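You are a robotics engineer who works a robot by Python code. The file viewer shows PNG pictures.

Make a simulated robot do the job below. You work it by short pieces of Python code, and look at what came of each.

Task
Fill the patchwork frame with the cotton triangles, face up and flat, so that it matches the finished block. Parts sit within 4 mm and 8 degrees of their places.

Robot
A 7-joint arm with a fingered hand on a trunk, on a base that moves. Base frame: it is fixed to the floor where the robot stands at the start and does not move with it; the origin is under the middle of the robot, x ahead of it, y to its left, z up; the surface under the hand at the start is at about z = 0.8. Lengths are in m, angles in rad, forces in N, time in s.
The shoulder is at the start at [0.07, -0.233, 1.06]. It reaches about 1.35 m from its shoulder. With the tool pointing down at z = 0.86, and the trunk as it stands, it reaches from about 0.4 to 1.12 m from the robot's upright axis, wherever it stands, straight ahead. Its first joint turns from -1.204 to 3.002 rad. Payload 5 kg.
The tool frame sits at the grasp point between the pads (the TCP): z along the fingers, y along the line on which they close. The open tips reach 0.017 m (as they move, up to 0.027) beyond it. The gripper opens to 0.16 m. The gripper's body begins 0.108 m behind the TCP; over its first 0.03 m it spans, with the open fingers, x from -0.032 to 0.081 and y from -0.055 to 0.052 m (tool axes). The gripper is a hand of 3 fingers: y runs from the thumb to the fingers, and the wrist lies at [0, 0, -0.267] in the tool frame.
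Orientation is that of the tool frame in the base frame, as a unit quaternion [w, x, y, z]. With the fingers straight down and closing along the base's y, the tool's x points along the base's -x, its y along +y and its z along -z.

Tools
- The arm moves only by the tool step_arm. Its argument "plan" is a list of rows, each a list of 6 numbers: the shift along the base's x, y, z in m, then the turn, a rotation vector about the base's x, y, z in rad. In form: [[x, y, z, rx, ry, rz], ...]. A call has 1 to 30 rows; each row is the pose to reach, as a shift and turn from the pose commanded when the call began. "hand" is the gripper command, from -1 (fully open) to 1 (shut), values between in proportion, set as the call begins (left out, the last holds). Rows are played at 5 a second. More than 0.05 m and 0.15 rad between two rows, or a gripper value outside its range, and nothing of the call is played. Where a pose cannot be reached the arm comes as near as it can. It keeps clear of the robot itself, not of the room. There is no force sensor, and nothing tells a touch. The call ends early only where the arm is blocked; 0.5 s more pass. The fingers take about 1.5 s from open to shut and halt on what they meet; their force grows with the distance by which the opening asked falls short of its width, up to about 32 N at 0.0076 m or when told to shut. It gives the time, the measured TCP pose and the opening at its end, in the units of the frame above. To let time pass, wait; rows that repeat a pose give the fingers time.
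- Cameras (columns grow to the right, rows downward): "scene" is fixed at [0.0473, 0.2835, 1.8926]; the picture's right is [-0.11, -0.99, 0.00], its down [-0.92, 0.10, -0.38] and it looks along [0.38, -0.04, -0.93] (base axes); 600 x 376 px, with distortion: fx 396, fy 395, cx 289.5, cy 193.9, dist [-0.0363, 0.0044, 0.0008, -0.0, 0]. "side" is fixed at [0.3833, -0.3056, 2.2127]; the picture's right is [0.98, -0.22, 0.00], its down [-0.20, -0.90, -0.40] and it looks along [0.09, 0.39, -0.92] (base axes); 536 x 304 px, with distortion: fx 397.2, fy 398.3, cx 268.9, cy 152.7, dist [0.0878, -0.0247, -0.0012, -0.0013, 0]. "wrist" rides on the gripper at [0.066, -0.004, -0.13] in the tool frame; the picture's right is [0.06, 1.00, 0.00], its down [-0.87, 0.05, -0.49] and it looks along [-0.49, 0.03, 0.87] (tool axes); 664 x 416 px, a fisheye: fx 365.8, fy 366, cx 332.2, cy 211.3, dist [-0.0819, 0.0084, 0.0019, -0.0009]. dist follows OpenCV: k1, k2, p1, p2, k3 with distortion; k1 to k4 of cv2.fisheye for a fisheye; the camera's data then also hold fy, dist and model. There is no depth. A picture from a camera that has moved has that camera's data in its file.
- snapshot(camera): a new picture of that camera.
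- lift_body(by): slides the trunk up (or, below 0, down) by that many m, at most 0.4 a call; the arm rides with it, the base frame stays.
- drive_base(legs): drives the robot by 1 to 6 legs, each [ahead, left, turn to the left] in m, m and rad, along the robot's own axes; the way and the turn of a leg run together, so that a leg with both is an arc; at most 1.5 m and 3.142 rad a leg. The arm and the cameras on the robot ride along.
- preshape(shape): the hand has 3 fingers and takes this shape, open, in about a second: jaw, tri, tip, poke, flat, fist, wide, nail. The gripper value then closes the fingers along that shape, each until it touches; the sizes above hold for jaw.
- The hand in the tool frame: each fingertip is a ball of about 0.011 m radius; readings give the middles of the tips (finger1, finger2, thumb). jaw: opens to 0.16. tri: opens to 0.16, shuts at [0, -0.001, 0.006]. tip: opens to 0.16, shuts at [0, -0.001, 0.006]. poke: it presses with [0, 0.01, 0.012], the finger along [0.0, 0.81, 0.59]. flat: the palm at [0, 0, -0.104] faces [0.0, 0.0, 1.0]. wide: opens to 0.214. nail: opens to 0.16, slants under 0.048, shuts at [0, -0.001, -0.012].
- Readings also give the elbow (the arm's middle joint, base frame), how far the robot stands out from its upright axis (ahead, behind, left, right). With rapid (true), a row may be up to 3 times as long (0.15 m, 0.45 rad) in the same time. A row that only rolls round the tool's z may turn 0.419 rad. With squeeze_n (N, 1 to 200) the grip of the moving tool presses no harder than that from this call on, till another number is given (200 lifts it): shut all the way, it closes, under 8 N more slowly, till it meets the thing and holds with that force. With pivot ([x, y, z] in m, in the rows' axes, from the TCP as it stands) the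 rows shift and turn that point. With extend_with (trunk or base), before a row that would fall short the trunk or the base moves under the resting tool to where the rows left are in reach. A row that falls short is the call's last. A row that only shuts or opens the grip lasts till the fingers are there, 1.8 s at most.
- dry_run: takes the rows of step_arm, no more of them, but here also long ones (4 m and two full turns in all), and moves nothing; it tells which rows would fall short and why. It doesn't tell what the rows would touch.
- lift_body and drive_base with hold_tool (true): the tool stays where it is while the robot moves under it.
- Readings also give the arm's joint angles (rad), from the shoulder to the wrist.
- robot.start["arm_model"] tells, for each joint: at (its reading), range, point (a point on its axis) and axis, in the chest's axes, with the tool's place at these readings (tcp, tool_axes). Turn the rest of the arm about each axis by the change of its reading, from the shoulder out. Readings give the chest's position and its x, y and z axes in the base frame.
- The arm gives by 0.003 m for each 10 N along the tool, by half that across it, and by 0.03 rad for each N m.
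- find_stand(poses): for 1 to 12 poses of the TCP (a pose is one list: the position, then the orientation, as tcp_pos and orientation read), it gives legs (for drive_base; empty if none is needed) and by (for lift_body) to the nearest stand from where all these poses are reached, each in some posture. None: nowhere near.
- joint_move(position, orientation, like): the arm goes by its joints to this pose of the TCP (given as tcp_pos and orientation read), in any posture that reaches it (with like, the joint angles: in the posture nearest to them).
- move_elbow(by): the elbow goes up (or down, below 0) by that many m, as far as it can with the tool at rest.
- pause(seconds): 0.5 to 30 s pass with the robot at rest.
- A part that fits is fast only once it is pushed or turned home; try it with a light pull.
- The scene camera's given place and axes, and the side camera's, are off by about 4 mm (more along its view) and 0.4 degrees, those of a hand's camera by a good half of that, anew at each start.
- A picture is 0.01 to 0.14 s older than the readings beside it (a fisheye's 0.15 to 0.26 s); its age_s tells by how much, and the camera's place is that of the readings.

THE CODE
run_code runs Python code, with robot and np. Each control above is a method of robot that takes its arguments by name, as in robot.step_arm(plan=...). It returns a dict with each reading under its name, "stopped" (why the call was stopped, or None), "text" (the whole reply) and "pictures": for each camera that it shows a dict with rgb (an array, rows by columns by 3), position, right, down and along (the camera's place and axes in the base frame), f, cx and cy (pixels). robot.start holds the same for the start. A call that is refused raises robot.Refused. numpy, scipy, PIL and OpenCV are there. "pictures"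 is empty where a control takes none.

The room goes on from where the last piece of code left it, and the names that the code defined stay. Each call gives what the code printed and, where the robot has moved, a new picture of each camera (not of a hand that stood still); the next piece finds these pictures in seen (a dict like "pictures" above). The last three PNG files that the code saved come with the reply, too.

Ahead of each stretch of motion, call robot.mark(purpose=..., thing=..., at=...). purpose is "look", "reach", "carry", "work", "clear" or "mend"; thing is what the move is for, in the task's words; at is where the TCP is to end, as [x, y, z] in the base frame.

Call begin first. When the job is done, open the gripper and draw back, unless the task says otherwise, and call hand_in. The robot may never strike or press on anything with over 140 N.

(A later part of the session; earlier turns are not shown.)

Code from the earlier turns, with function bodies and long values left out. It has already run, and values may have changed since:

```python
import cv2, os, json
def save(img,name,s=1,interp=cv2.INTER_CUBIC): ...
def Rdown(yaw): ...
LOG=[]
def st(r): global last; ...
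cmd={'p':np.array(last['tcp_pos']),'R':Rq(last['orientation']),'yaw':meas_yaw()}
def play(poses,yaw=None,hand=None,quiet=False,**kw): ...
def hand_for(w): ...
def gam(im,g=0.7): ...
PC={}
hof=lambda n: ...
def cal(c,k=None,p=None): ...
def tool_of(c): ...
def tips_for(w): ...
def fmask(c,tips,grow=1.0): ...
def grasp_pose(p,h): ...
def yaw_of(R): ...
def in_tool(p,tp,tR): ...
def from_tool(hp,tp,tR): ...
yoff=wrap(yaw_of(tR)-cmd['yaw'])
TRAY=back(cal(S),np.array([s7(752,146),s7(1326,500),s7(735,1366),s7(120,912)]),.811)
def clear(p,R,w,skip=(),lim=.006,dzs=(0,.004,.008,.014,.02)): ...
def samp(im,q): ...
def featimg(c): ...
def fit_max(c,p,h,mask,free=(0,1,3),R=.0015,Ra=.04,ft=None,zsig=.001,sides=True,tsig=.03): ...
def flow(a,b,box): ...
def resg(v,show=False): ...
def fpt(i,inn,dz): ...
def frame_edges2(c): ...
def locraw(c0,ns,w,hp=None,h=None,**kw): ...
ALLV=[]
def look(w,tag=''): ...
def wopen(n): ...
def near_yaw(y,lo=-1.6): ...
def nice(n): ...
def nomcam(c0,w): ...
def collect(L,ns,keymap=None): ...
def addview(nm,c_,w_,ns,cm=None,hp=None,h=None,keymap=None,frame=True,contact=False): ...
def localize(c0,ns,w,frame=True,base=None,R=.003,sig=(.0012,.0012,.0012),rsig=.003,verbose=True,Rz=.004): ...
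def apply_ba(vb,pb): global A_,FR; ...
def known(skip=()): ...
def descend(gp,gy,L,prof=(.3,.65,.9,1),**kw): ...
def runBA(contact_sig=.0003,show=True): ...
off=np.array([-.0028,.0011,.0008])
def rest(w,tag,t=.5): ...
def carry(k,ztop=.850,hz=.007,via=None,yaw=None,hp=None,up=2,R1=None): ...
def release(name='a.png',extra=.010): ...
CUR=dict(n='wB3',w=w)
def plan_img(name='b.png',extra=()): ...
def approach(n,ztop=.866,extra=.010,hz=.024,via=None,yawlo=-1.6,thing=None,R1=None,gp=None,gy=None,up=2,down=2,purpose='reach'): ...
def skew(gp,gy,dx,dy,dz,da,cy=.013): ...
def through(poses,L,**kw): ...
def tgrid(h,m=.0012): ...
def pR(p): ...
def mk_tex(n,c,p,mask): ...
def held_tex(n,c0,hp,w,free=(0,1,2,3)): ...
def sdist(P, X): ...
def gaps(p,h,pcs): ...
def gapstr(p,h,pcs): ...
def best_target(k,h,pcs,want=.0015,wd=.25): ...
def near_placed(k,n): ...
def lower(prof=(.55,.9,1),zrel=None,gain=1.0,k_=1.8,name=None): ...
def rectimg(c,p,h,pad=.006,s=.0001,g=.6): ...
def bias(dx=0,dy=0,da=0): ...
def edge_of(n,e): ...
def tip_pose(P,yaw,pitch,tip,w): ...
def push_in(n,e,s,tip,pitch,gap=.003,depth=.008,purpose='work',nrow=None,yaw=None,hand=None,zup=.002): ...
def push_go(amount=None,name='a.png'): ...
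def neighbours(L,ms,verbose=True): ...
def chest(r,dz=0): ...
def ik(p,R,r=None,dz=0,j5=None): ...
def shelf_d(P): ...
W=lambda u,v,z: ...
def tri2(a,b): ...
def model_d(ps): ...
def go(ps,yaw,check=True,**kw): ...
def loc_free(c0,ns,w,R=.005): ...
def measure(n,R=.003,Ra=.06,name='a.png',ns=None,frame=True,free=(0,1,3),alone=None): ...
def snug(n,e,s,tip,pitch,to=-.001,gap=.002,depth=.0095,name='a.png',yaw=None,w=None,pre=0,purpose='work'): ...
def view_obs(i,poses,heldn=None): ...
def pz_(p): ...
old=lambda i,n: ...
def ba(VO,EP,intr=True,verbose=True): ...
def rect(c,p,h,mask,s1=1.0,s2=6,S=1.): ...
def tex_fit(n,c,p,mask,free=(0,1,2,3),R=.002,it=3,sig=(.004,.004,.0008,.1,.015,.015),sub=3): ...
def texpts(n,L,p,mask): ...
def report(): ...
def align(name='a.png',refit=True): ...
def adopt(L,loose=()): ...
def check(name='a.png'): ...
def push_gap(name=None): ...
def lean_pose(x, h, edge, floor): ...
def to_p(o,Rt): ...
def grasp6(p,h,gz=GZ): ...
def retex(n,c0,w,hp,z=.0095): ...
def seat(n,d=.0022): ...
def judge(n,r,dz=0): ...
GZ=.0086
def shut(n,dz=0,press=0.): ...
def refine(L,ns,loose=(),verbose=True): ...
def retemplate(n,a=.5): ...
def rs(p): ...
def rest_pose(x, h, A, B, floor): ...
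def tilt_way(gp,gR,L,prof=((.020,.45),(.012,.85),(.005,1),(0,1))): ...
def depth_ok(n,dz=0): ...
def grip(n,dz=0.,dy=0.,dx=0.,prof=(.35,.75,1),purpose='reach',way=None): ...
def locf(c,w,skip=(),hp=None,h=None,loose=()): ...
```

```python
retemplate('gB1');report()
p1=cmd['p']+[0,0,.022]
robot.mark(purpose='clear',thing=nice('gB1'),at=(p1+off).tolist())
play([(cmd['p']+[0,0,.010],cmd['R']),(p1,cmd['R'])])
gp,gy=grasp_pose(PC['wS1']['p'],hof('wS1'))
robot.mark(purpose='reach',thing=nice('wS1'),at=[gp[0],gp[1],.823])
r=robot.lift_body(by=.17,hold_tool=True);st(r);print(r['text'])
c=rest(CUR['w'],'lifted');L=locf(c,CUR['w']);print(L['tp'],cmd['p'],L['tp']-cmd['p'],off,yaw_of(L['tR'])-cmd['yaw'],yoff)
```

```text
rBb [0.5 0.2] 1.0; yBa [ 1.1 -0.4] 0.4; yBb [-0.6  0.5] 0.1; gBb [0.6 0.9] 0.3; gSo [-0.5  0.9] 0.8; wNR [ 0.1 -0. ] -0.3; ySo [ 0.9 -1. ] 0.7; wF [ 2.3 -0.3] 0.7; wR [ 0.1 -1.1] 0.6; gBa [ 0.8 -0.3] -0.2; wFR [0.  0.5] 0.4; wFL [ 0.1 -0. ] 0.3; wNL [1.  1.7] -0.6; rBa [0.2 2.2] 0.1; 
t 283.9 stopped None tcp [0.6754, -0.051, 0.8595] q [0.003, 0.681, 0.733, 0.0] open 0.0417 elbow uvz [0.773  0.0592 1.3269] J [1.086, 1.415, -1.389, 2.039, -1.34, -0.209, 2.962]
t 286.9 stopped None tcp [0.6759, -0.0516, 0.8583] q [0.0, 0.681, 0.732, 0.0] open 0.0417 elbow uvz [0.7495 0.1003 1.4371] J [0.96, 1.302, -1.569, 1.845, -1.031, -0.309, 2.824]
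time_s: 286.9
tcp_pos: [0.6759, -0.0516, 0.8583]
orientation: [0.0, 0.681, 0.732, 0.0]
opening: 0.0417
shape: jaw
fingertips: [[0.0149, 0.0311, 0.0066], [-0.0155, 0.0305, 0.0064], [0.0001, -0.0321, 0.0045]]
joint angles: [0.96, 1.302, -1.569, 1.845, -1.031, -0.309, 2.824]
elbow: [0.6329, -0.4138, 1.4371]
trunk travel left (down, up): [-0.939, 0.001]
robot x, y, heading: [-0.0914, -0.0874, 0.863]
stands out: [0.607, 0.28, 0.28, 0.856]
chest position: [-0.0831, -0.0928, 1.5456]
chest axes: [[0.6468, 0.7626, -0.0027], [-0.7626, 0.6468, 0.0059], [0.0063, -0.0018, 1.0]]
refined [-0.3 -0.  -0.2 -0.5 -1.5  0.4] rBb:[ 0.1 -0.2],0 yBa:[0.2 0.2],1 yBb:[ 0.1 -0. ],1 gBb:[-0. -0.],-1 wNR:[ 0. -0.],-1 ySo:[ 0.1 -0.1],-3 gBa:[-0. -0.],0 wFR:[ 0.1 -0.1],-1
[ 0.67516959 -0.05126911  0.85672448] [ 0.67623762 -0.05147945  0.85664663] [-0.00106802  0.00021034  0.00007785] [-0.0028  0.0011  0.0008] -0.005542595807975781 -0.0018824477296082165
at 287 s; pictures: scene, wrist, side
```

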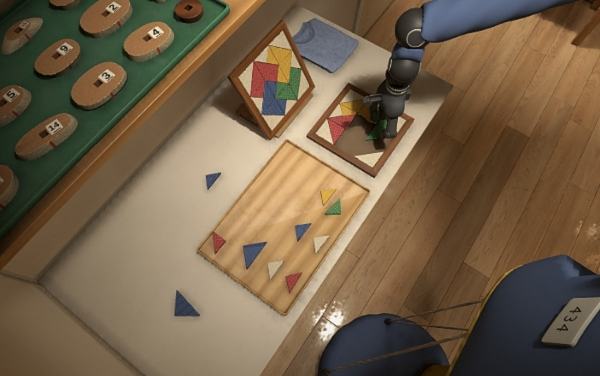

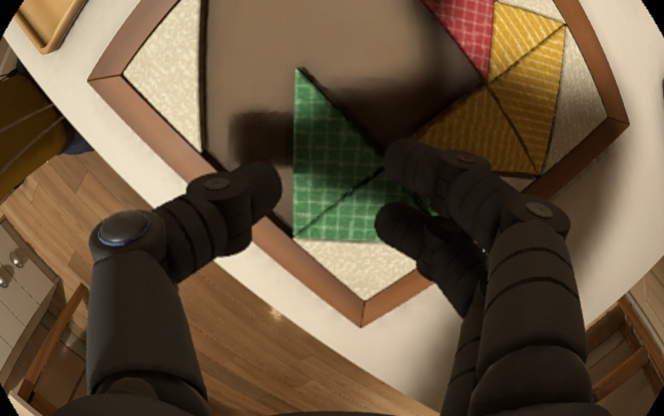

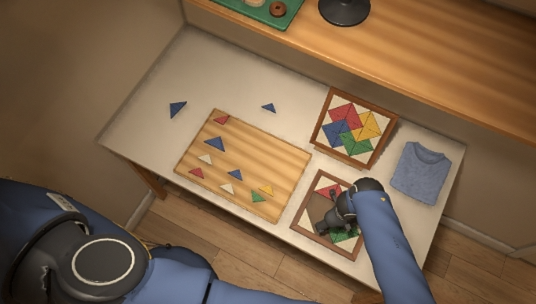

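```python
off=np.array([-.0015,.0005,.0004]);yoff=-.004
approach('wS2',ztop=.856,hz=.022,extra=.008);measure('wS2');None
```

```text
t 291.5 stopped None tcp [0.3401, 0.177, 0.846] q [0.001, 0.373, 0.928, 0.0] open 0.0306 elbow uvz [0.5519 0.3313 1.3109] J [1.03, 0.703, -1.728, 2.058, -1.299, -0.607, 2.937]
loc [3.  0.5 4. ] [ 3.1 -0.3  3.6 -2.1 -2.3  3.6] sd [0.37 0.23 0.58] n 48 med 0.22 []
wS2 moved [ 2.7 -0.6  0.   3.5] 0.275 [81, 61, 41] z by size -0.9 tp [0.3427 0.1777 0.8486]
clear {(2, 'rim'): -0.9}
at 292 s; pictures: scene, wrist, side, a.png
```

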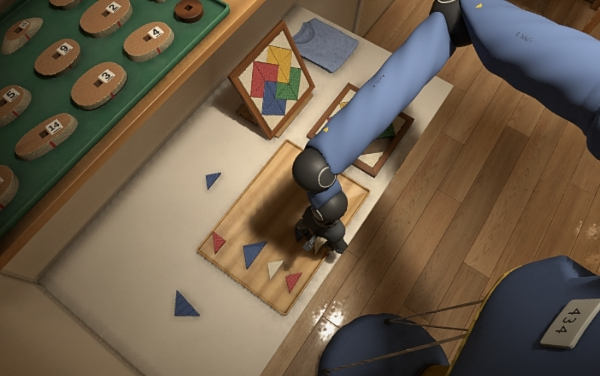

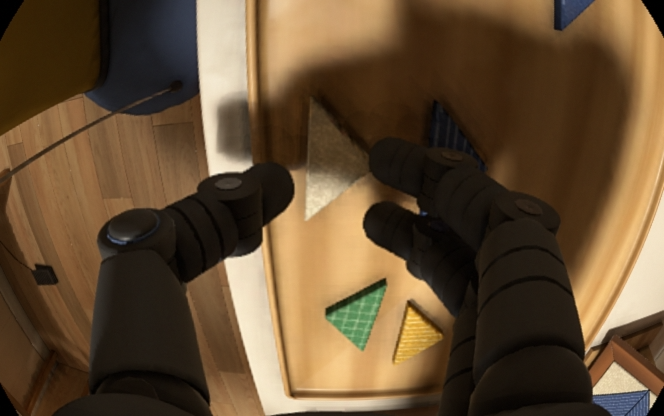

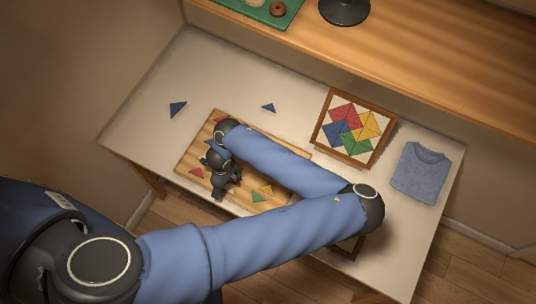

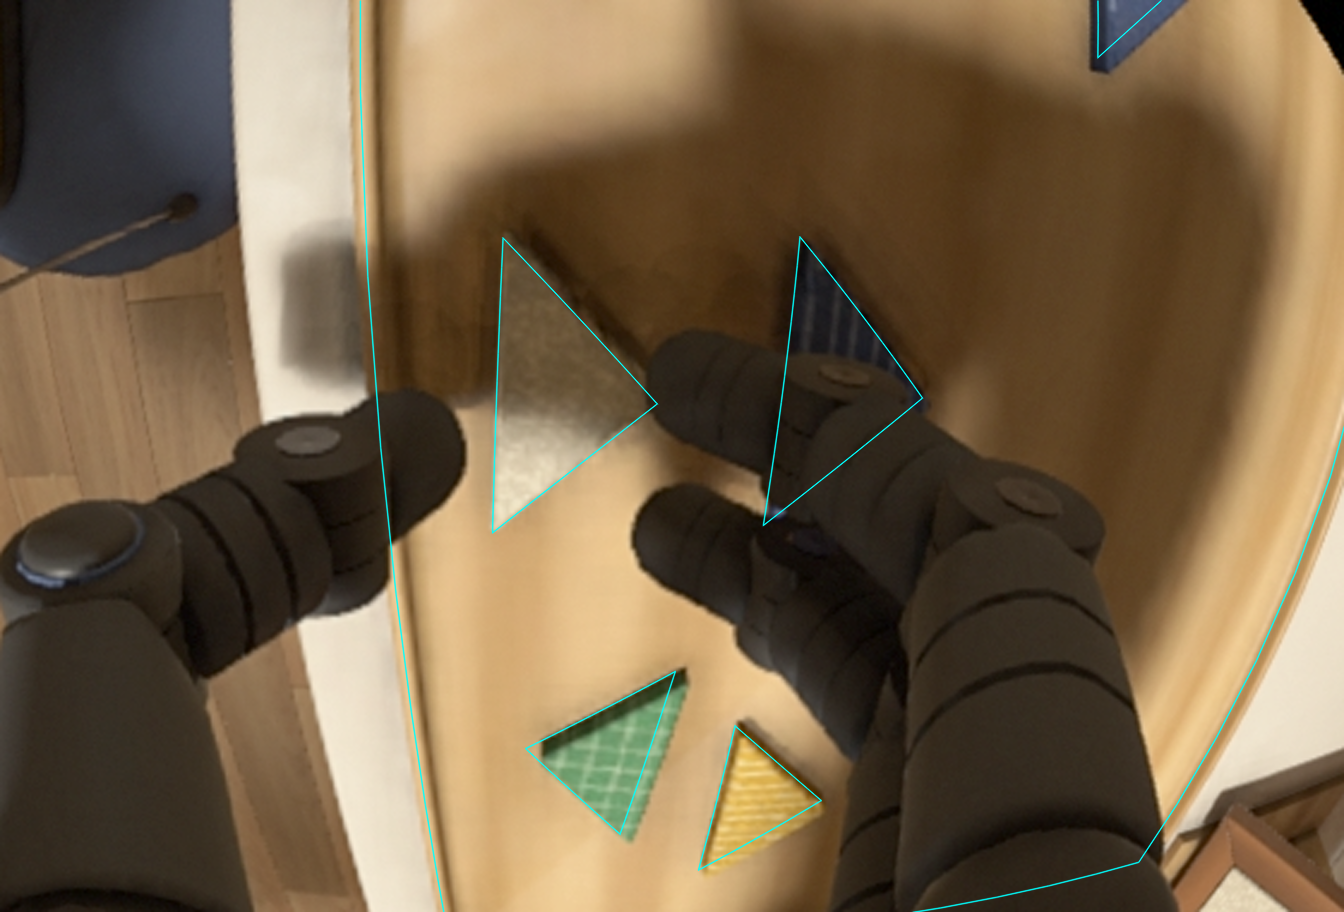

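```python
measure('wS2',alone=['wS2','yS1','gS2']);print(cmd['p'],last['tcp_pos'])
p=PC['wS2']['p'];gp,gy=grasp_pose(p,hof('wS2'));gp[2]=p[2]+GZ
for dy in (0,1,2,3):
    a,b=skew(gp,gy,0,dy,0,0);print(dy,clear(a,Rdown(b),CUR['w'],lim=.004))
```

```text
wS2 [-3.1  0.2 -4.1 -4.2] 0.276 [76, 61, 40]
   yS1 [-2.8  1.7  0.  -3. ] 0.326 [0, 98, 23]
   gS2 [ 4.6 -1.5 -4.9 -1.8] 0.408 [43, 61, 85]
camera z corrected by 3.37
wS2 moved [-0.  0.  0. -0.] 0.277 [76, 61, 40] z by size -1.1 tp [0.3396 0.178  0.8484]
clear {(2, 'rim'): -2.2}
[0.34112191 0.17745587 0.84460434] [0.3402, 0.177, 0.8465]
0 {(0, 'wS2'): 2.8, (1, 'wS2'): 2.8, (2, 'wS2'): 3.9, (2, 'rim'): -2.2}
1 {(0, 'wS2'): 3.5, (1, 'wS2'): 3.5, (2, 'wS2'): 2.9, (2, 'rim'): -1.5}
2 {(2, 'wS2'): 1.9, (2, 'rim'): -0.7}
3 {(2, 'wS2'): 1.0, (2, 'rim'): 0.0}
at 292 s; pictures: a.png
```

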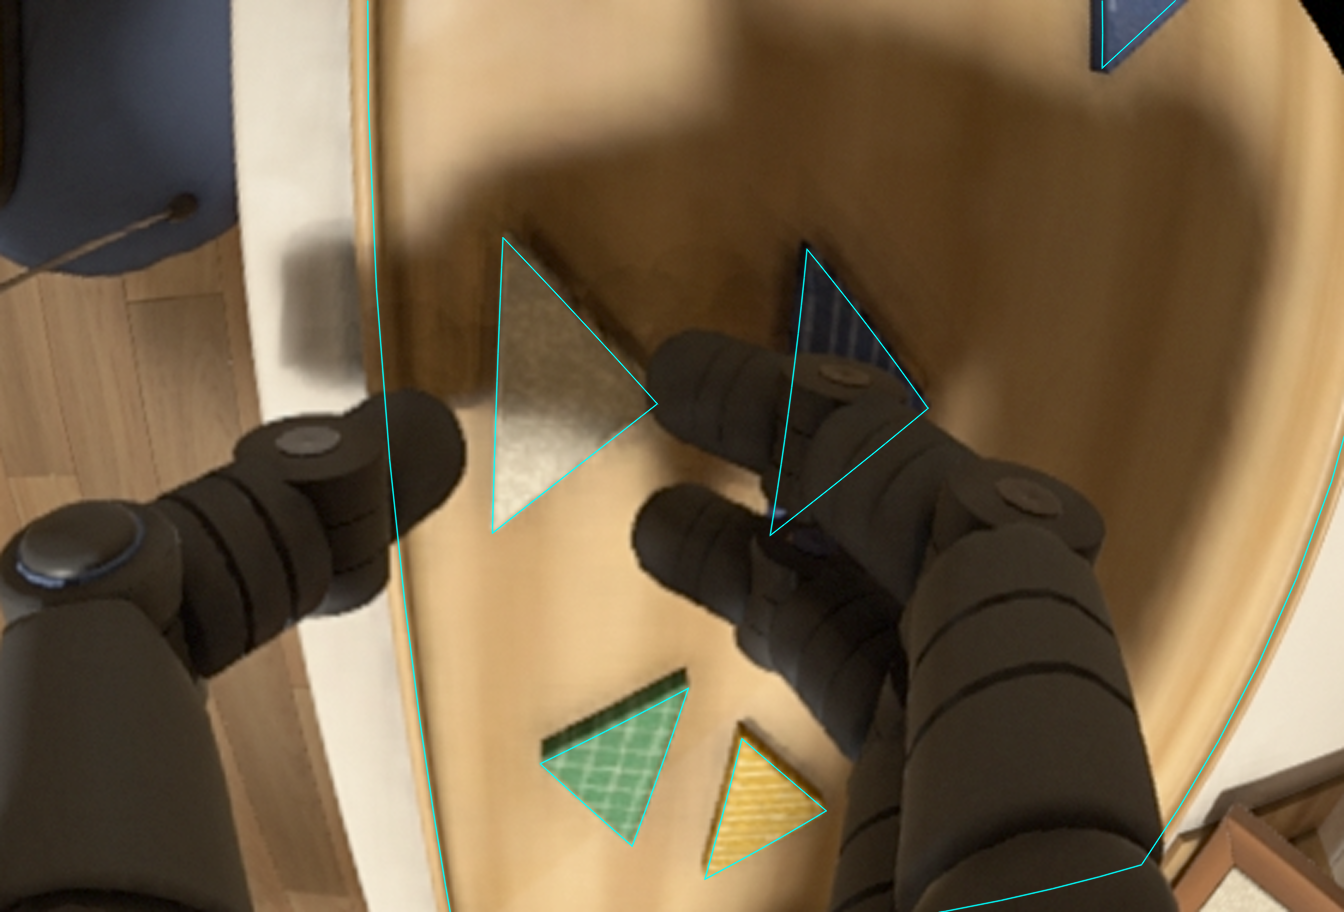

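```python
grip('wS2',way=[(0,2,12,0),(0,2.3,5,0),(0,3.8,1.5,0),(0,4.6,0,0)])
CUR['want']=.0014
if CUR['ok']: carry('wN',ztop=.852,yaw=np.radians(-41),hz=.008)
```

```text
t 293.1 stopped None tcp [0.3426, 0.1795, 0.8227] q [0.001, 0.373, 0.928, 0.0] open 0.0308 elbow uvz [0.5529 0.3256 1.2992] J [1.002, 0.698, -1.728, 2.009, -1.262, -0.618, 2.882]
before closing [  0.3 -16.3  10.8  -1.8] (0.7, 7395)
t 294.3 stopped None tcp [0.3423, 0.1795, 0.8228] q [0.0, 0.372, 0.928, -0.003] open 0.0302 elbow uvz [0.5501 0.3267 1.2999] J [1.011, 0.695, -1.738, 2.005, -1.255, -0.607, 2.88]
t 295.2 stopped None tcp [0.3409, 0.1796, 0.8254] q [-0.002, 0.372, 0.928, -0.005] open 0.016 elbow uvz [0.5501 0.3267 1.2999] J [1.011, 0.695, -1.738, 2.004, -1.255, -0.6, 2.88]
[[0.0146, 0.0193, 0.0072], [-0.0151, 0.0167, 0.0076], [-0.0004, -0.023, 0.0062]]
in hand [  0.2 -13.   11.1  -4.4   3.4  -7.2] (0.68, 6407)
grip ok False
at 295 s; pictures: scene, wrist, side
```

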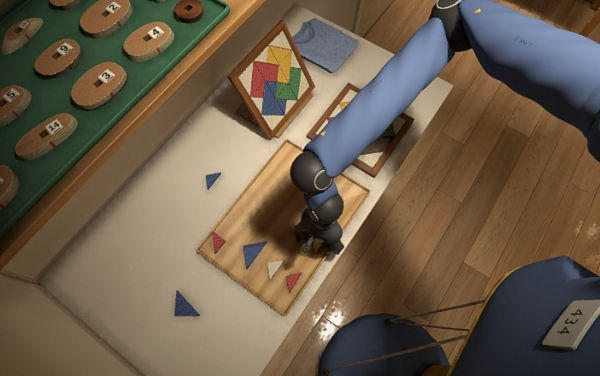

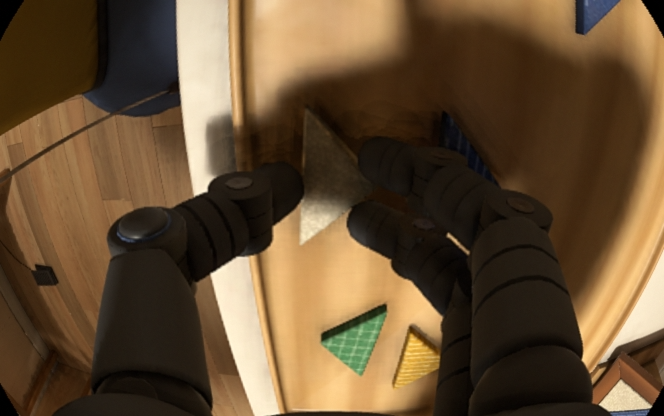

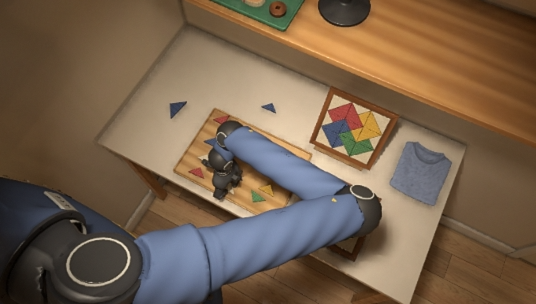

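```python
p1=cmd['p']+Rdown(cmd['yaw']).apply([0,-.0015,0]);p1[2]=.8192;CUR['w']=.030;CUR['dy']=.001
robot.mark(purpose='mend',thing=nice('wS2'),at=[p1[0],p1[1],.823])
play([(p1+[0,0,.003],cmd['R']),(p1+[0,0,.002],cmd['R']),(p1,cmd['R'])],hand=hand_for(CUR['w']));o=depth_ok('wS2');print(last['fingertips'],last['tcp_pos'])
```

```text
t 296.3 stopped None tcp [0.3419, 0.1809, 0.8241] q [0.001, 0.373, 0.928, 0.0] open 0.0309 elbow uvz [0.5518 0.3264 1.3008] J [1.009, 0.696, -1.738, 2.011, -1.253, -0.616, 2.885]
before closing [ -0.4 -13.2  10.9  -3. ] (0.74, 7482)
[[0.0153, 0.0257, 0.0055], [-0.0156, 0.0249, 0.0053], [0.0008, -0.028, 0.0047]] [0.3418, 0.1809, 0.824]
at 297 s; pictures: scene, wrist, side
```

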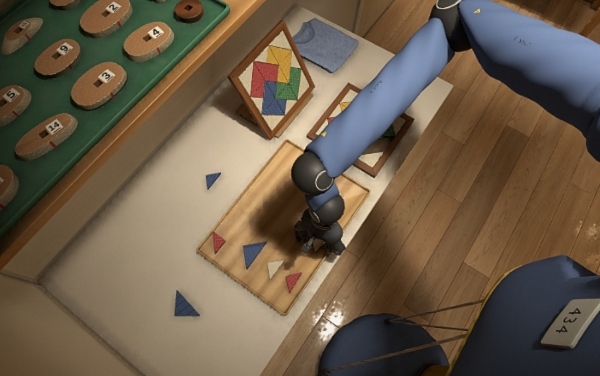

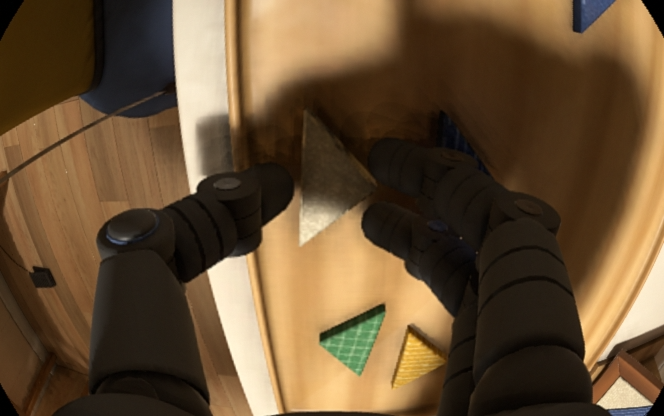

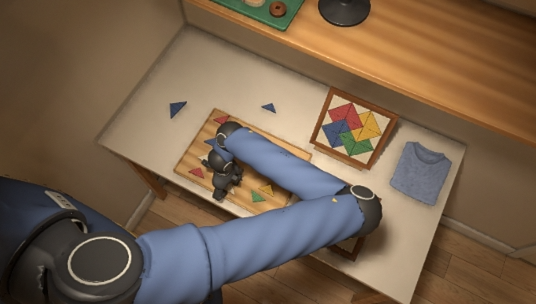

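```python
for r in LOG[-9:]: print(r['time_s'],r['tcp_pos'],r['orientation'],r['fingertips'],r['chest position'])
c=ALLV[-1];h=hof('wS2');tp,tR=tool_of(c);cc=cal(c);print(tp)
m=fmask(c,tips_for(CUR['w']),1.05);ft=featimg(cc)
for z in (.006,.007,.008,.009,.010,.011,.012,.013):
    p,e,k=fit_max(cc,from_tool(np.array([-.0004+(z-.0109)*-.48,-.0132,z,-.003]),tp,tR),h,m,R=.0012,Ra=.02,ft=ft);print(z,np.round(in_tool(p,tp,tR)*1e3,1),round(e,4),k)
print(TRAY)
save(cv2.resize(gam(c['rgb'][60:300,170:470],.55),None,fx=4,fy=4,interpolation=cv2.INTER_CUBIC),'a.png')
```

```text
287.4 [0.676, -0.0516, 0.8585] [0.0, 0.681, 0.732, 0.0] [[0.0149, 0.0311, 0.0066], [-0.0155, 0.0305, 0.0064], [0.0001, -0.0321, 0.0045]] [-0.083, -0.0928, 1.5454]
291.5 [0.3401, 0.177, 0.846] [0.001, 0.373, 0.928, 0.0] [[0.0149, 0.0253, 0.0065], [-0.0148, 0.0259, 0.006], [0.0, -0.0269, 0.0053]] [-0.0845, -0.0899, 1.5474]
292.0 [0.3402, 0.177, 0.8465] [0.001, 0.373, 0.928, 0.002] [[0.0149, 0.0253, 0.0065], [-0.0148, 0.0259, 0.006], [0.0, -0.0269, 0.0053]] [-0.0846, -0.0899, 1.5474]
293.1 [0.3426, 0.1795, 0.8227] [0.001, 0.373, 0.928, 0.0] [[0.0148, 0.0243, 0.0056], [-0.0153, 0.0247, 0.0064], [-0.0002, -0.026, 0.0045]] [-0.0849, -0.0904, 1.5475]
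293.6 [0.3425, 0.1794, 0.823] [0.0, 0.373, 0.928, -0.001] [[0.0149, 0.0248, 0.0065], [-0.0153, 0.0247, 0.0064], [-0.0001, -0.0263, 0.0047]] [-0.084, -0.0908, 1.5473]
294.3 [0.3423, 0.1795, 0.8228] [0.0, 0.372, 0.928, -0.003] [[0.0159, 0.0254, 0.0065], [-0.0152, 0.0265, 0.0063], [-0.0001, -0.0263, 0.0047]] [-0.0842, -0.091, 1.5482]
295.2 [0.3409, 0.1796, 0.8254] [-0.002, 0.372, 0.928, -0.005] [[0.0146, 0.0193, 0.0072], [-0.0151, 0.0167, 0.0076], [-0.0004, -0.023, 0.0062]] [-0.0846, -0.0912, 1.5481]
296.3 [0.3419, 0.1809, 0.8241] [0.001, 0.373, 0.928, 0.0] [[0.0155, 0.0251, 0.0058], [-0.0156, 0.0249, 0.0053], [-0.0007, -0.0271, 0.0034]] [-0.0837, -0.09, 1.5487]
296.8 [0.3418, 0.1809, 0.824] [0.001, 0.373, 0.928, 0.001] [[0.0153, 0.0257, 0.0055], [-0.0156, 0.0249, 0.0053], [0.0008, -0.028, 0.0047]] [-0.0837, -0.09, 1.5486]
[0.34142638 0.18020864 0.82321944]
0.006 [  2.4 -13.1   6.  -12.1] 0.2587 [81, 57, 43]
0.007 [  2.  -13.1   7.  -12.4] 0.265 [81, 57, 43]
0.008 [  1.6 -13.1   8.  -11.2] 0.2673 [81, 57, 43]
0.009 [  1.2 -13.1   9.  -10. ] 0.2665 [82, 58, 43]
0.01 [  0.8 -13.1  10.   -8.2] 0.2632 [82, 61, 43]
0.011 [  0.4 -13.1  11.   -7.4] 0.2578 [83, 61, 43]
0.012 [ -0.  -13.1  12.   -5. ] 0.2501 [84, 61, 43]
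0.013 [ -0.4 -13.1  13.   -4. ] 0.2406 [85, 61, 43]
[[0.67377872 0.24058697 0.811     ]
 [0.47626944 0.01243971 0.811     ]
 [0.1493999  0.29335207 0.811     ]
 [0.34710257 0.52173248 0.811     ]]
at 297 s; pictures: a.png
```

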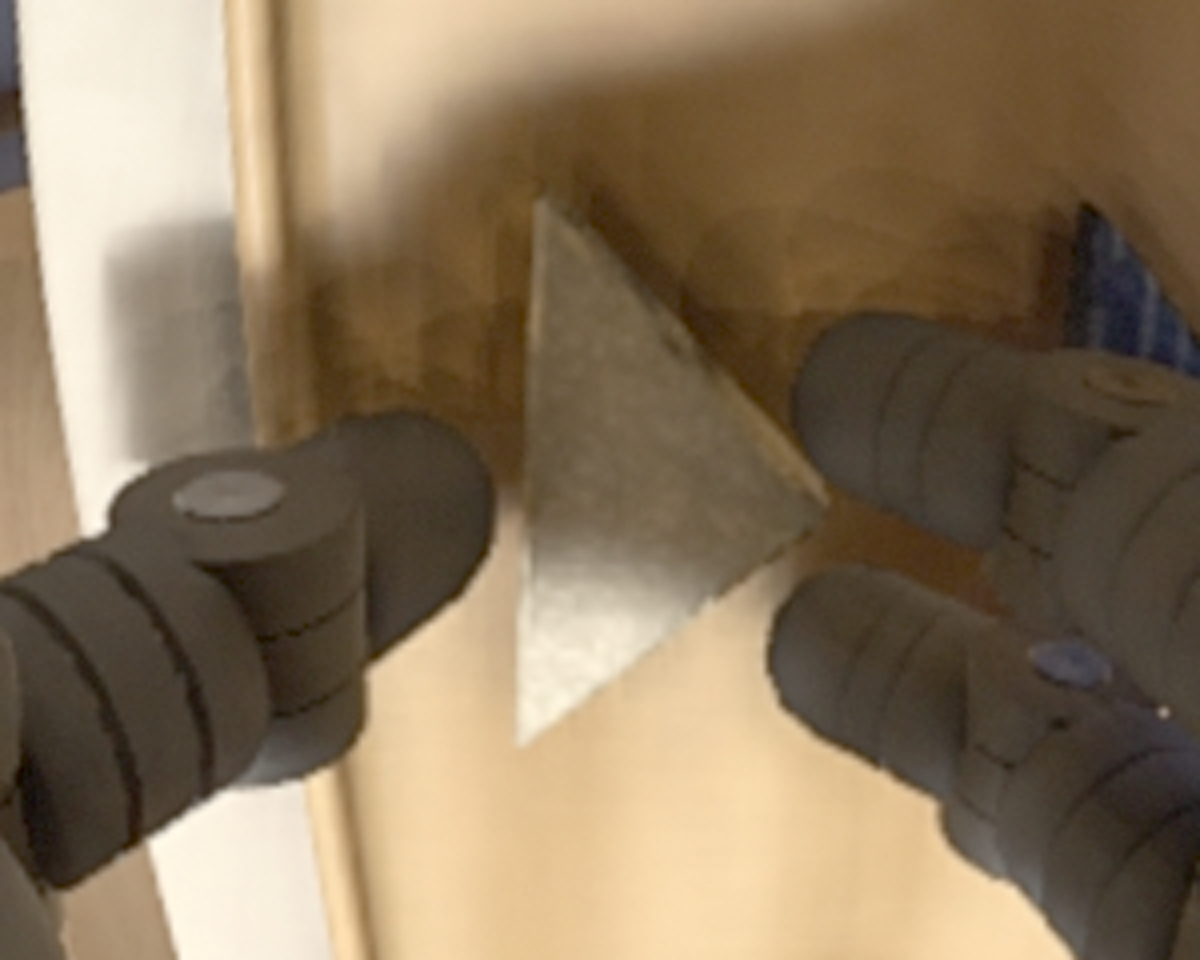

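```python
retex('wS2',c,CUR['w'],np.array([.0015,-.0131,.0083,-.011]),z=.0083)
robot.mark(purpose='reach',thing=nice('wS2'),at=[cmd['p'][0],cmd['p'][1],.823])
p1=cmd['p']+[0,0,.003]+Rdown(cmd['yaw']).apply([.0008,0,0]);play([(p1,cmd['R'])]);r=shut('wS2')
```

```text
edges [  1.5 -13.1   8.3 -11.2] 0.2664882685181169 [81, 60, 43]
t 297.5 stopped None tcp [0.3409, 0.1792, 0.8251] q [0.001, 0.373, 0.928, 0.0] open 0.0317 elbow uvz [0.5527 0.3285 1.3013] J [1.011, 0.695, -1.738, 2.014, -1.258, -0.616, 2.892]
t 299.0 stopped None tcp [0.3407, 0.1792, 0.8254] q [0.001, 0.373, 0.928, 0.0] open 0.0154 elbow uvz [0.5527 0.3285 1.3013] J [1.011, 0.695, -1.738, 2.014, -1.258, -0.616, 2.892]
[[0.0152, 0.0173, 0.006], [-0.015, 0.0174, 0.006], [0.0007, -0.0212, 0.0045]]
in hand [  0.1 -13.   11.  -10.1  -6.3  -5.2] (0.68, 6253)
grip ok False
at 299 s; pictures: scene, wrist, side
```

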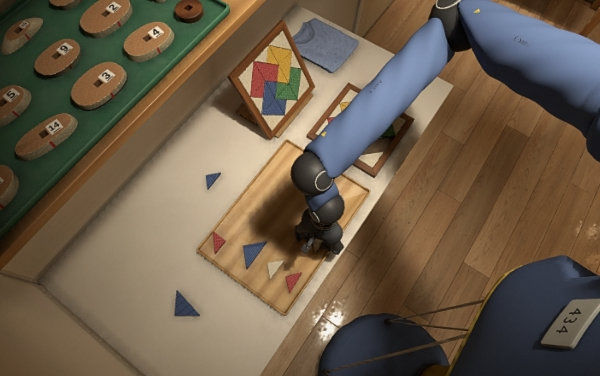

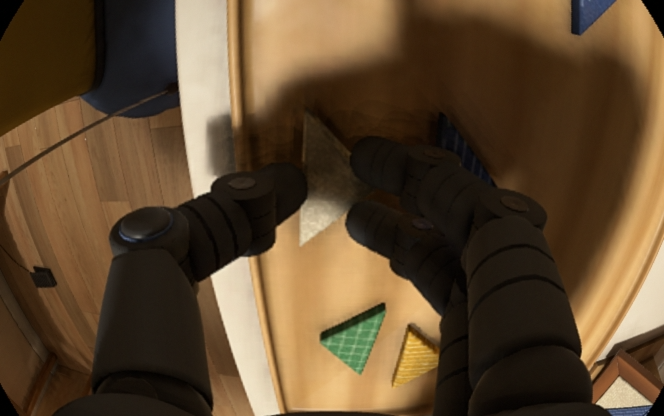

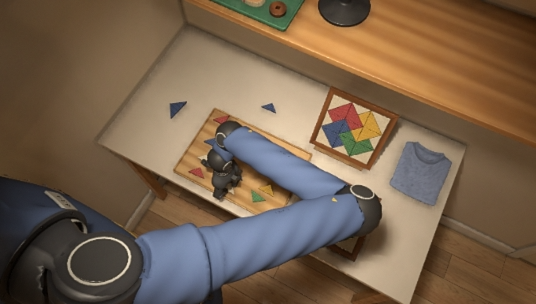

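```python
Ry=Rdown(cmd['yaw']);p1=cmd['p']+Ry.apply([0,.006,0])
robot.mark(purpose='mend',thing=nice('wS2'),at=[p1[0],p1[1],.823])
play([(cmd['p']+Ry.apply([0,.003,0]),cmd['R']),(p1,cmd['R'])])
CUR['w']=.029;CUR['dy']=0;p2=p1+Ry.apply([0,-.0012,.0038])
play([(p1,cmd['R']),(p1+(p2-p1)*.5,cmd['R']),(p2,cmd['R'])],hand=hand_for(CUR['w']));o=depth_ok('wS2');print(cmd['p'],last['tcp_pos'],last['fingertips'],last['chest position'])
c=ALLV[-1];save(cv2.resize(gam(c['rgb'][60:300,170:470],.55),None,fx=4,fy=4,interpolation=cv2.INTER_CUBIC),'a.png')
```

```text
t 299.7 stopped None tcp [0.3448, 0.1846, 0.8263] q [0.001, 0.373, 0.928, 0.0] open 0.0153 elbow uvz [0.5478 0.3292 1.3033] J [1.012, 0.695, -1.733, 2.005, -1.258, -0.607, 2.882]
t 301.3 stopped None tcp [0.3449, 0.184, 0.824] q [0.001, 0.373, 0.928, 0.0] open 0.0276 elbow uvz [0.5492 0.3282 1.3017] J [1.011, 0.695, -1.733, 2.002, -1.255, -0.609, 2.878]
before closing [  0.3 -11.9   9.1 -13.5] (0.83, 7569)
[0.34544613 0.18357323 0.8184    ] [0.3451, 0.1842, 0.8238] [[0.0152, 0.0244, 0.006], [-0.0156, 0.0254, 0.006], [-0.0003, -0.0256, 0.0057]] [-0.0841, -0.0903, 1.5487]
at 302 s; pictures: scene, wrist, side, a.png
```

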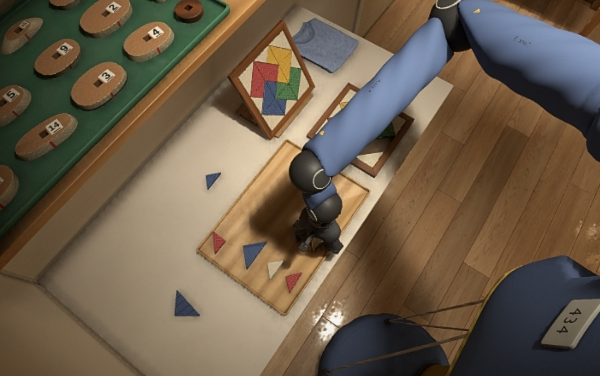

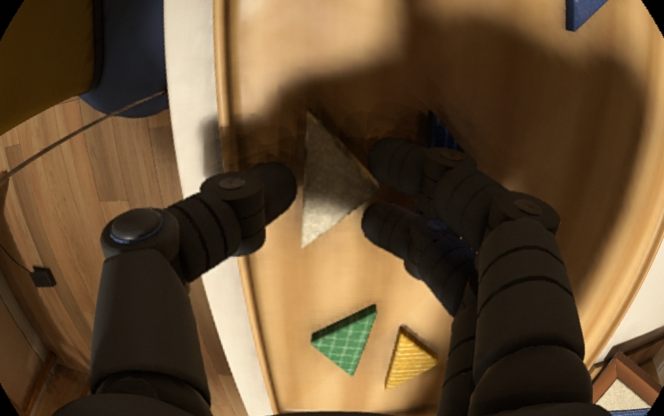

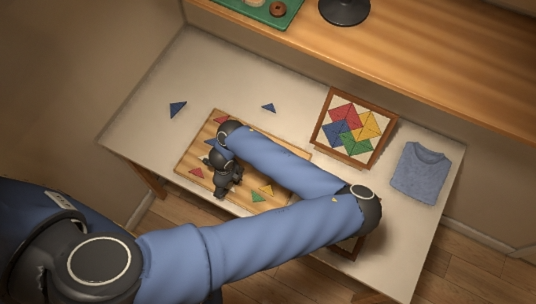

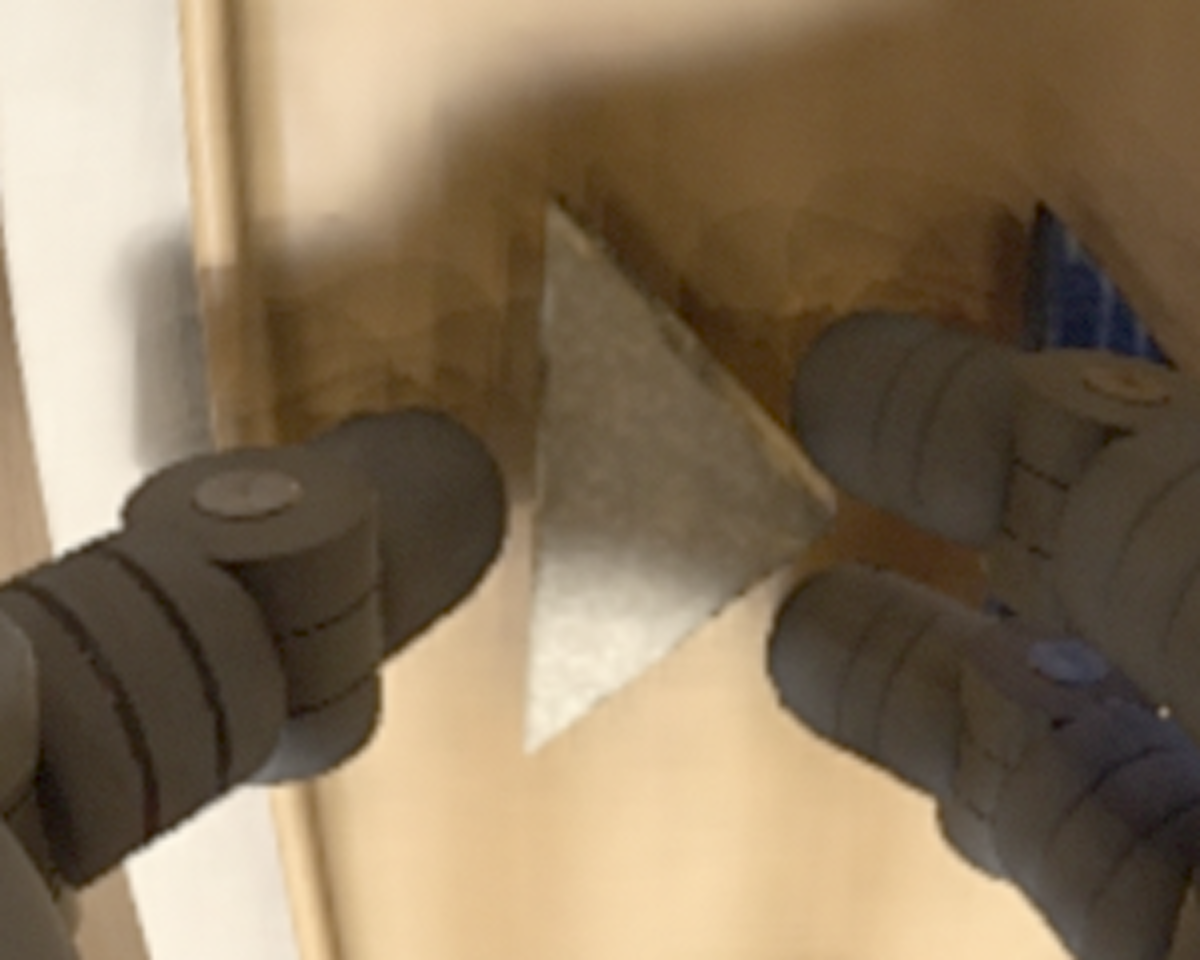

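```python
for c_ in ALLV:
    if c_['tag'] in('grip','down') : print(c_['tag'],np.round(c_['cmd'][0],4),np.round(tool_of(c_)[0],4),round(c_['w'],4),round(tool_of(c_)[0][2]-c_['cmd'][0][2],4))
```

```text
down [0.5337 0.1759 0.8172] [0.5299 0.1771 0.8222] 0.0464 0.005
down [0.5337 0.1759 0.8215] [0.5316 0.1765 0.8229] 0.042 0.0014
grip [0.5821 0.2591 0.8223] [0.5796 0.2593 0.8227] 0.032 0.0004
grip [0.3097 0.5332 0.8153] [0.3077 0.5357 0.8174] 0.018 0.0021
grip [0.4194 0.3119 0.8197] [0.4164 0.3123 0.8226] 0.0332 0.0029
grip [0.4445 0.2295 0.8225] [0.4405 0.2317 0.8241] 0.0284 0.0016
grip [0.4445 0.2295 0.8203] [0.4398 0.2295 0.8237] 0.0306 0.0034
grip [0.4445 0.2295 0.8213] [0.4414 0.2309 0.8226] 0.0316 0.0014
down [0.1204 0.321  0.8173] [0.1183 0.3225 0.8188] 0.0289 0.0015
grip [0.1204 0.321  0.8173] [0.1184 0.3224 0.8191] 0.0181 0.0018
down [0.4428 0.0912 0.8269] [0.4406 0.091  0.8298] 0.0309 0.0029
grip [0.4428 0.0912 0.8269] [0.4403 0.0913 0.8279] 0.0193 0.001
down [0.2867 0.7309 0.8174] [0.2842 0.7312 0.8179] 0.0464 0.0005
down [0.2867 0.7309 0.8119] [0.2848 0.732  0.8168] 0.0464 0.0049
grip [0.2867 0.7309 0.8119] [0.2834 0.7322 0.8172] 0.0318 0.0053
down [0.3841 0.4279 0.8268] [0.3825 0.429  0.829 ] 0.0464 0.0022
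grip [0.3841 0.4279 0.8268] [0.3826 0.4281 0.8294] 0.0317 0.0025
down [0.3437 0.1806 0.8192] [0.3424 0.1801 0.8233] 0.0299 0.0041
grip [0.3437 0.1806 0.817 ] [0.3401 0.1792 0.8226] 0.016 0.0056
down [0.3427 0.1796 0.8192] [0.3414 0.1802 0.8232] 0.03 0.004
grip [0.3421 0.1801 0.8222] [0.3398 0.1817 0.8247] 0.0154 0.0025
down [0.3454 0.1836 0.8184] [0.3444 0.1855 0.8226] 0.029 0.0042
at 302 s; pictures: none, as the robot has not moved
```

```python
robot.mark(purpose='reach',thing=nice('wS2'),at=[cmd['p'][0],cmd['p'][1],.823])
r=shut('wS2',press=-.0007)
c=ALLV[-1];save(cv2.resize(gam(c['rgb'][60:300,170:470],.55),None,fx=4,fy=4,interpolation=cv2.INTER_CUBIC),'a.png')
```

```text
t 302.7 stopped None tcp [0.3445, 0.184, 0.8241] q [0.0, 0.373, 0.928, -0.001] open 0.017 elbow uvz [0.5492 0.3282 1.3017] J [1.011, 0.693, -1.731, 2.0, -1.257, -0.604, 2.878]
[[0.0153, 0.0171, 0.0072], [-0.0149, 0.0184, 0.0063], [-0.0002, -0.0236, 0.0042]]
in hand [  0.3 -13.   10.   -8.9  -7.   -9.7] (0.72, 6588)
grip ok True
at 303 s; pictures: scene, wrist, side, a.png
```

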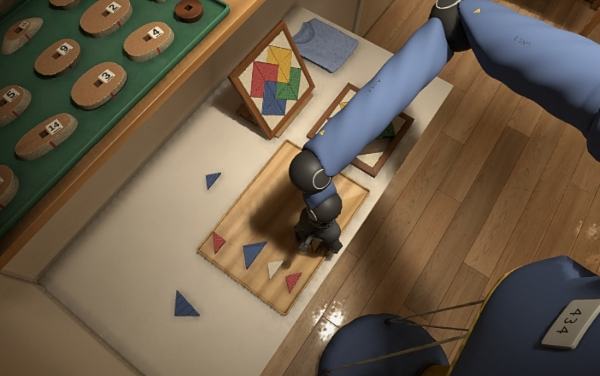

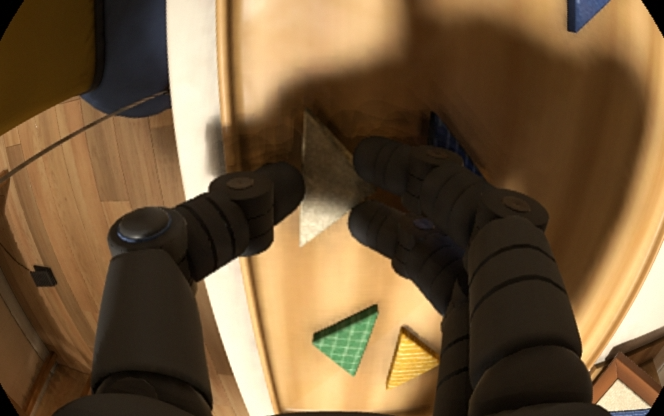

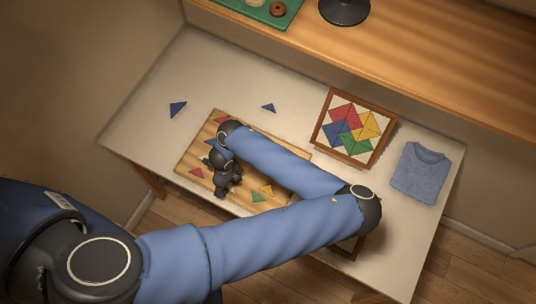

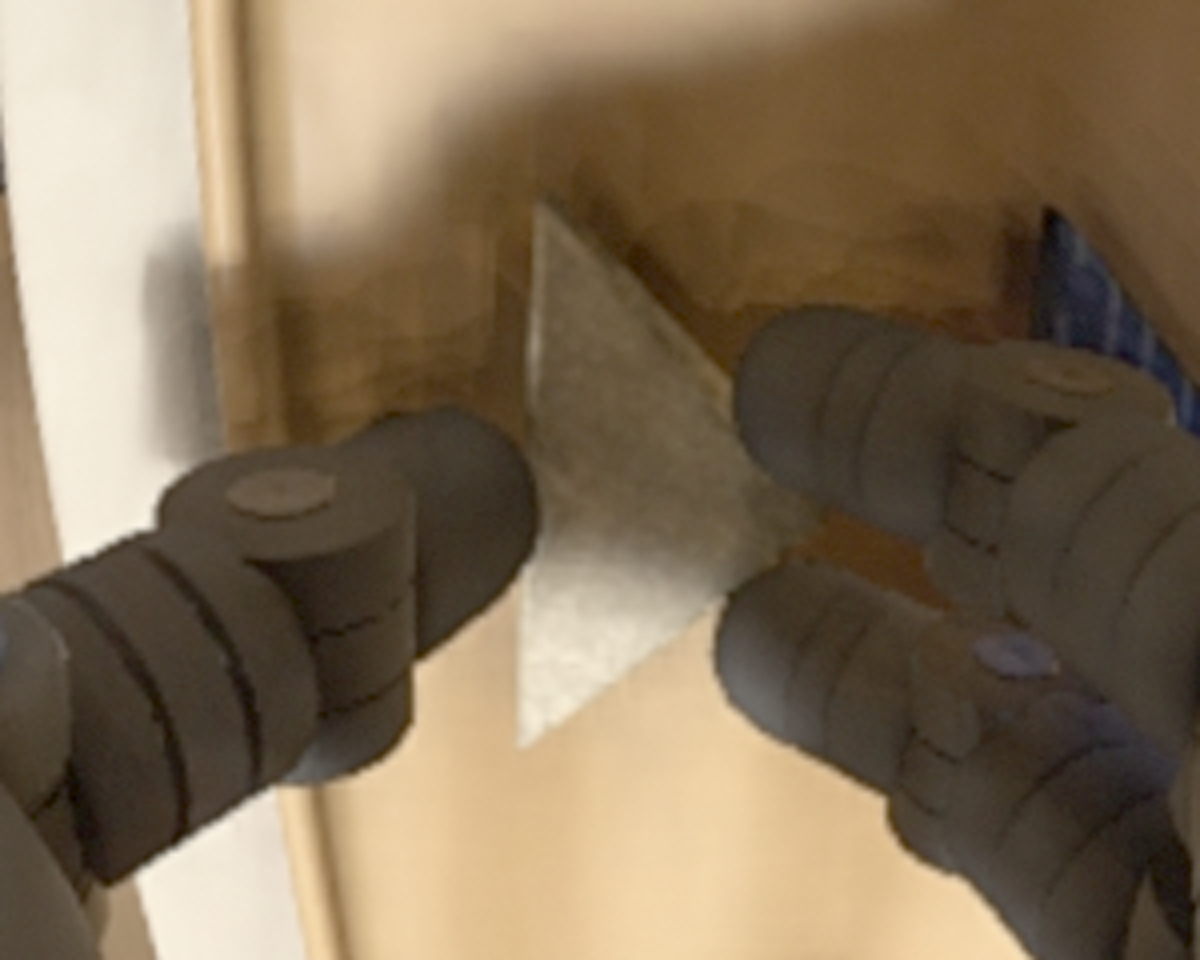

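```python
cs=[c_ for c_ in ALLV if c_['tag'] in('grip','over') and c_['w']<.025]
print([(c_['tag'],round(c_['w'],4),np.round(c_['cmd'][0],3).tolist()) for c_ in cs])
ims=[cv2.resize(gam(c_['rgb'][95:260,265:400],.55),None,fx=2.5,fy=2.5,interpolation=cv2.INTER_CUBIC) for c_ in cs]
for im in ims:
    for x in (303,353,349): cv2.line(im,(int((x-265)*2.5),0),(int((x-265)*2.5),500),(0,255,255),1)
while len(ims)%4: ims.append(np.zeros_like(ims[0]))
save(np.vstack([np.hstack(ims[i:i+4]) for i in range(0,len(ims),4)]),'a.png')
```

```text
[('grip', 0.018, [0.31, 0.533, 0.815]), ('over', 0.0178, [0.763, 0.07, 0.84]), ('over', 0.0151, [0.765, 0.038, 0.84]), ('grip', 0.0181, [0.12, 0.321, 0.817]), ('over', 0.0187, [0.774, -0.062, 0.841]), ('grip', 0.0193, [0.443, 0.091, 0.827]), ('over', 0.0204, [0.741, -0.064, 0.841]), ('grip', 0.016, [0.344, 0.181, 0.817]), ('grip', 0.0154, [0.342, 0.18, 0.822]), ('grip', 0.017, [0.345, 0.184, 0.819])]
at 303 s; pictures: a.png
```

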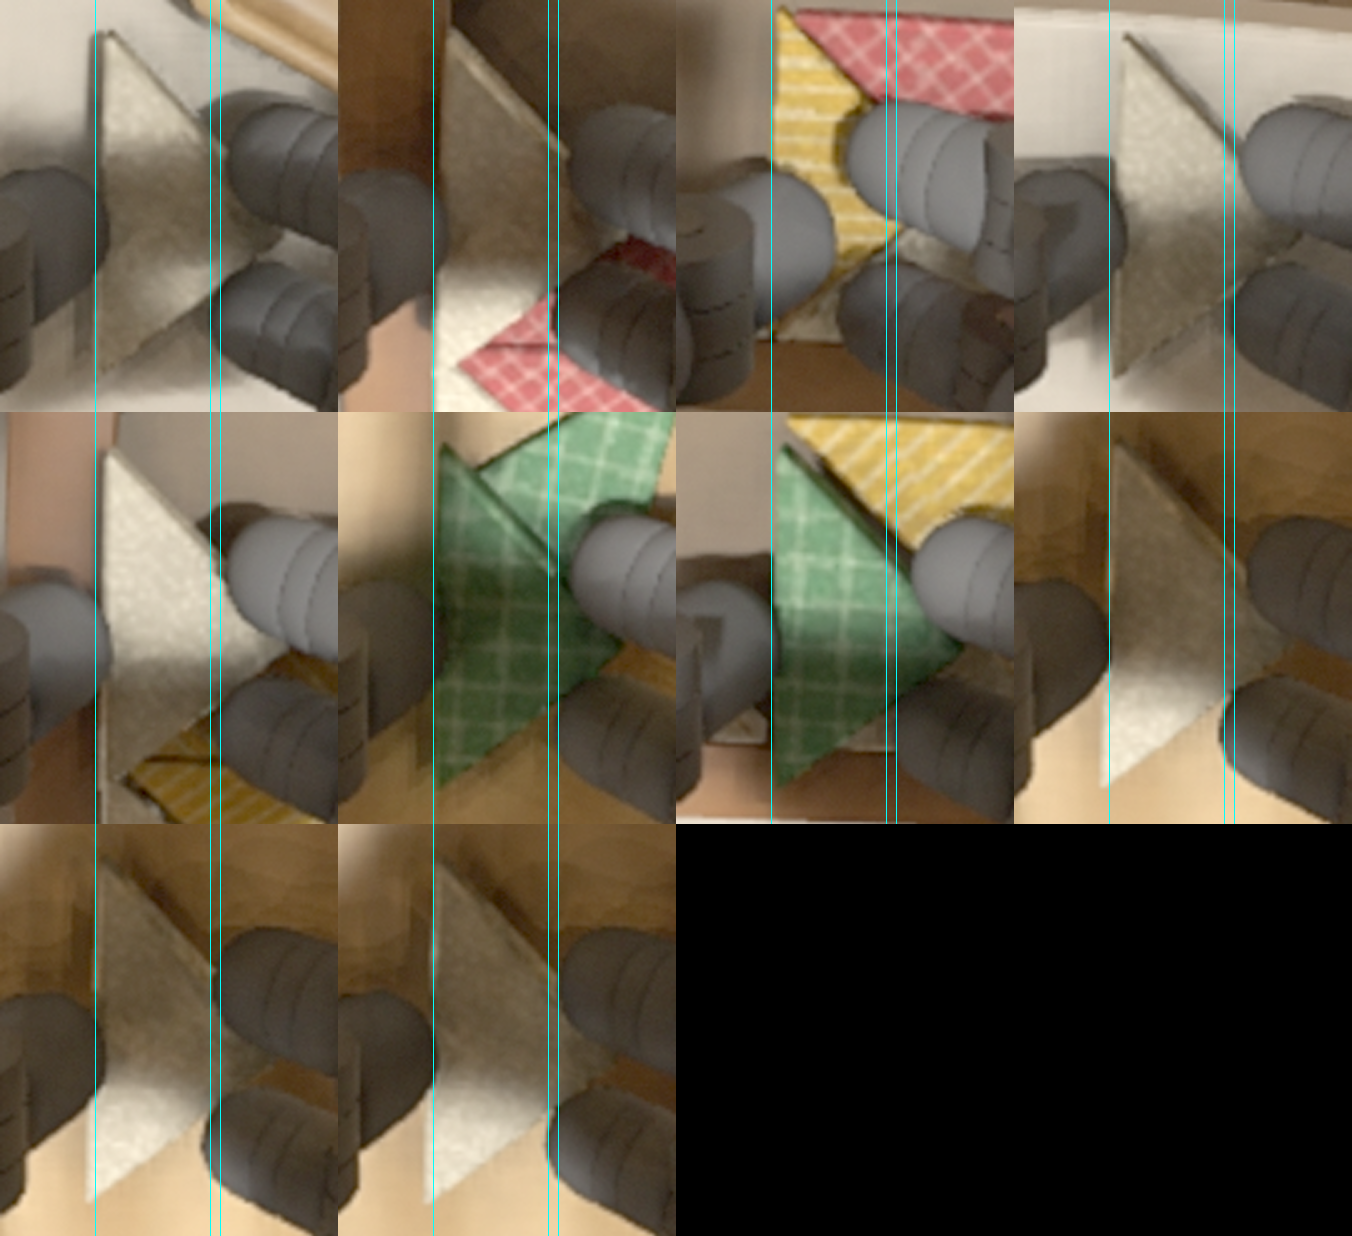

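```python
CUR['want']=.0014;off=np.array([-.0015,.0005,.0012])
carry('wN',ztop=.851,yaw=np.radians(-41),hz=.008);print(cmd['p'],last['tcp_pos'])
```

```text
t 306.1 stopped None tcp [0.6406, -0.0707, 0.8433] q [-0.001, 0.345, 0.939, -0.001] open 0.0201 elbow uvz [0.755  0.0936 1.446 ] J [0.993, 1.316, -1.689, 1.899, -0.956, -0.344, 2.058]
held tex [ -0.  -12.5  10.3  -7.9 -32.7  -0.9] 0.63 7109 edges [ -1.1 -12.8  10.   -6.7] 0.354 open 0.0201
refined [-0.9  0.5  0.1 -2.2 -2.4 -3.1] rBb:[ 0.1 -0.1],-1 wNR:[ 0.1 -0. ],0 ySo:[-0.1 -0.1],-2 wF:[ 0.  -0.1],1 gBa:[ 0.2 -0.1],-3 rBa:[ 0.2 -0.1],-1
aim off nominal uv [0. 0.] 0 {'rim': [1.2, 1.2], 'gBb': [2.5, 2.8], 'wNR': [3.6, 3.6], 'gBa': [3.3, 3.3], 'wNL': [3.1, 3.1]}
err xy [ 0.45 -1.25] yaw -3.6 tp [ 0.6399 -0.0712  0.8419] gaps now {'rim': [0.4, 0.6], 'gBb': [2.1, 2.5], 'wNR': [2.7, 2.7], 'gBa': [2.7, 2.7], 'wNL': [4.3, 4.3]}
[ 0.64147904 -0.07021767  0.8408    ] [0.6405, -0.0705, 0.8433]
at 307 s; pictures: scene, wrist, side, a.png
```

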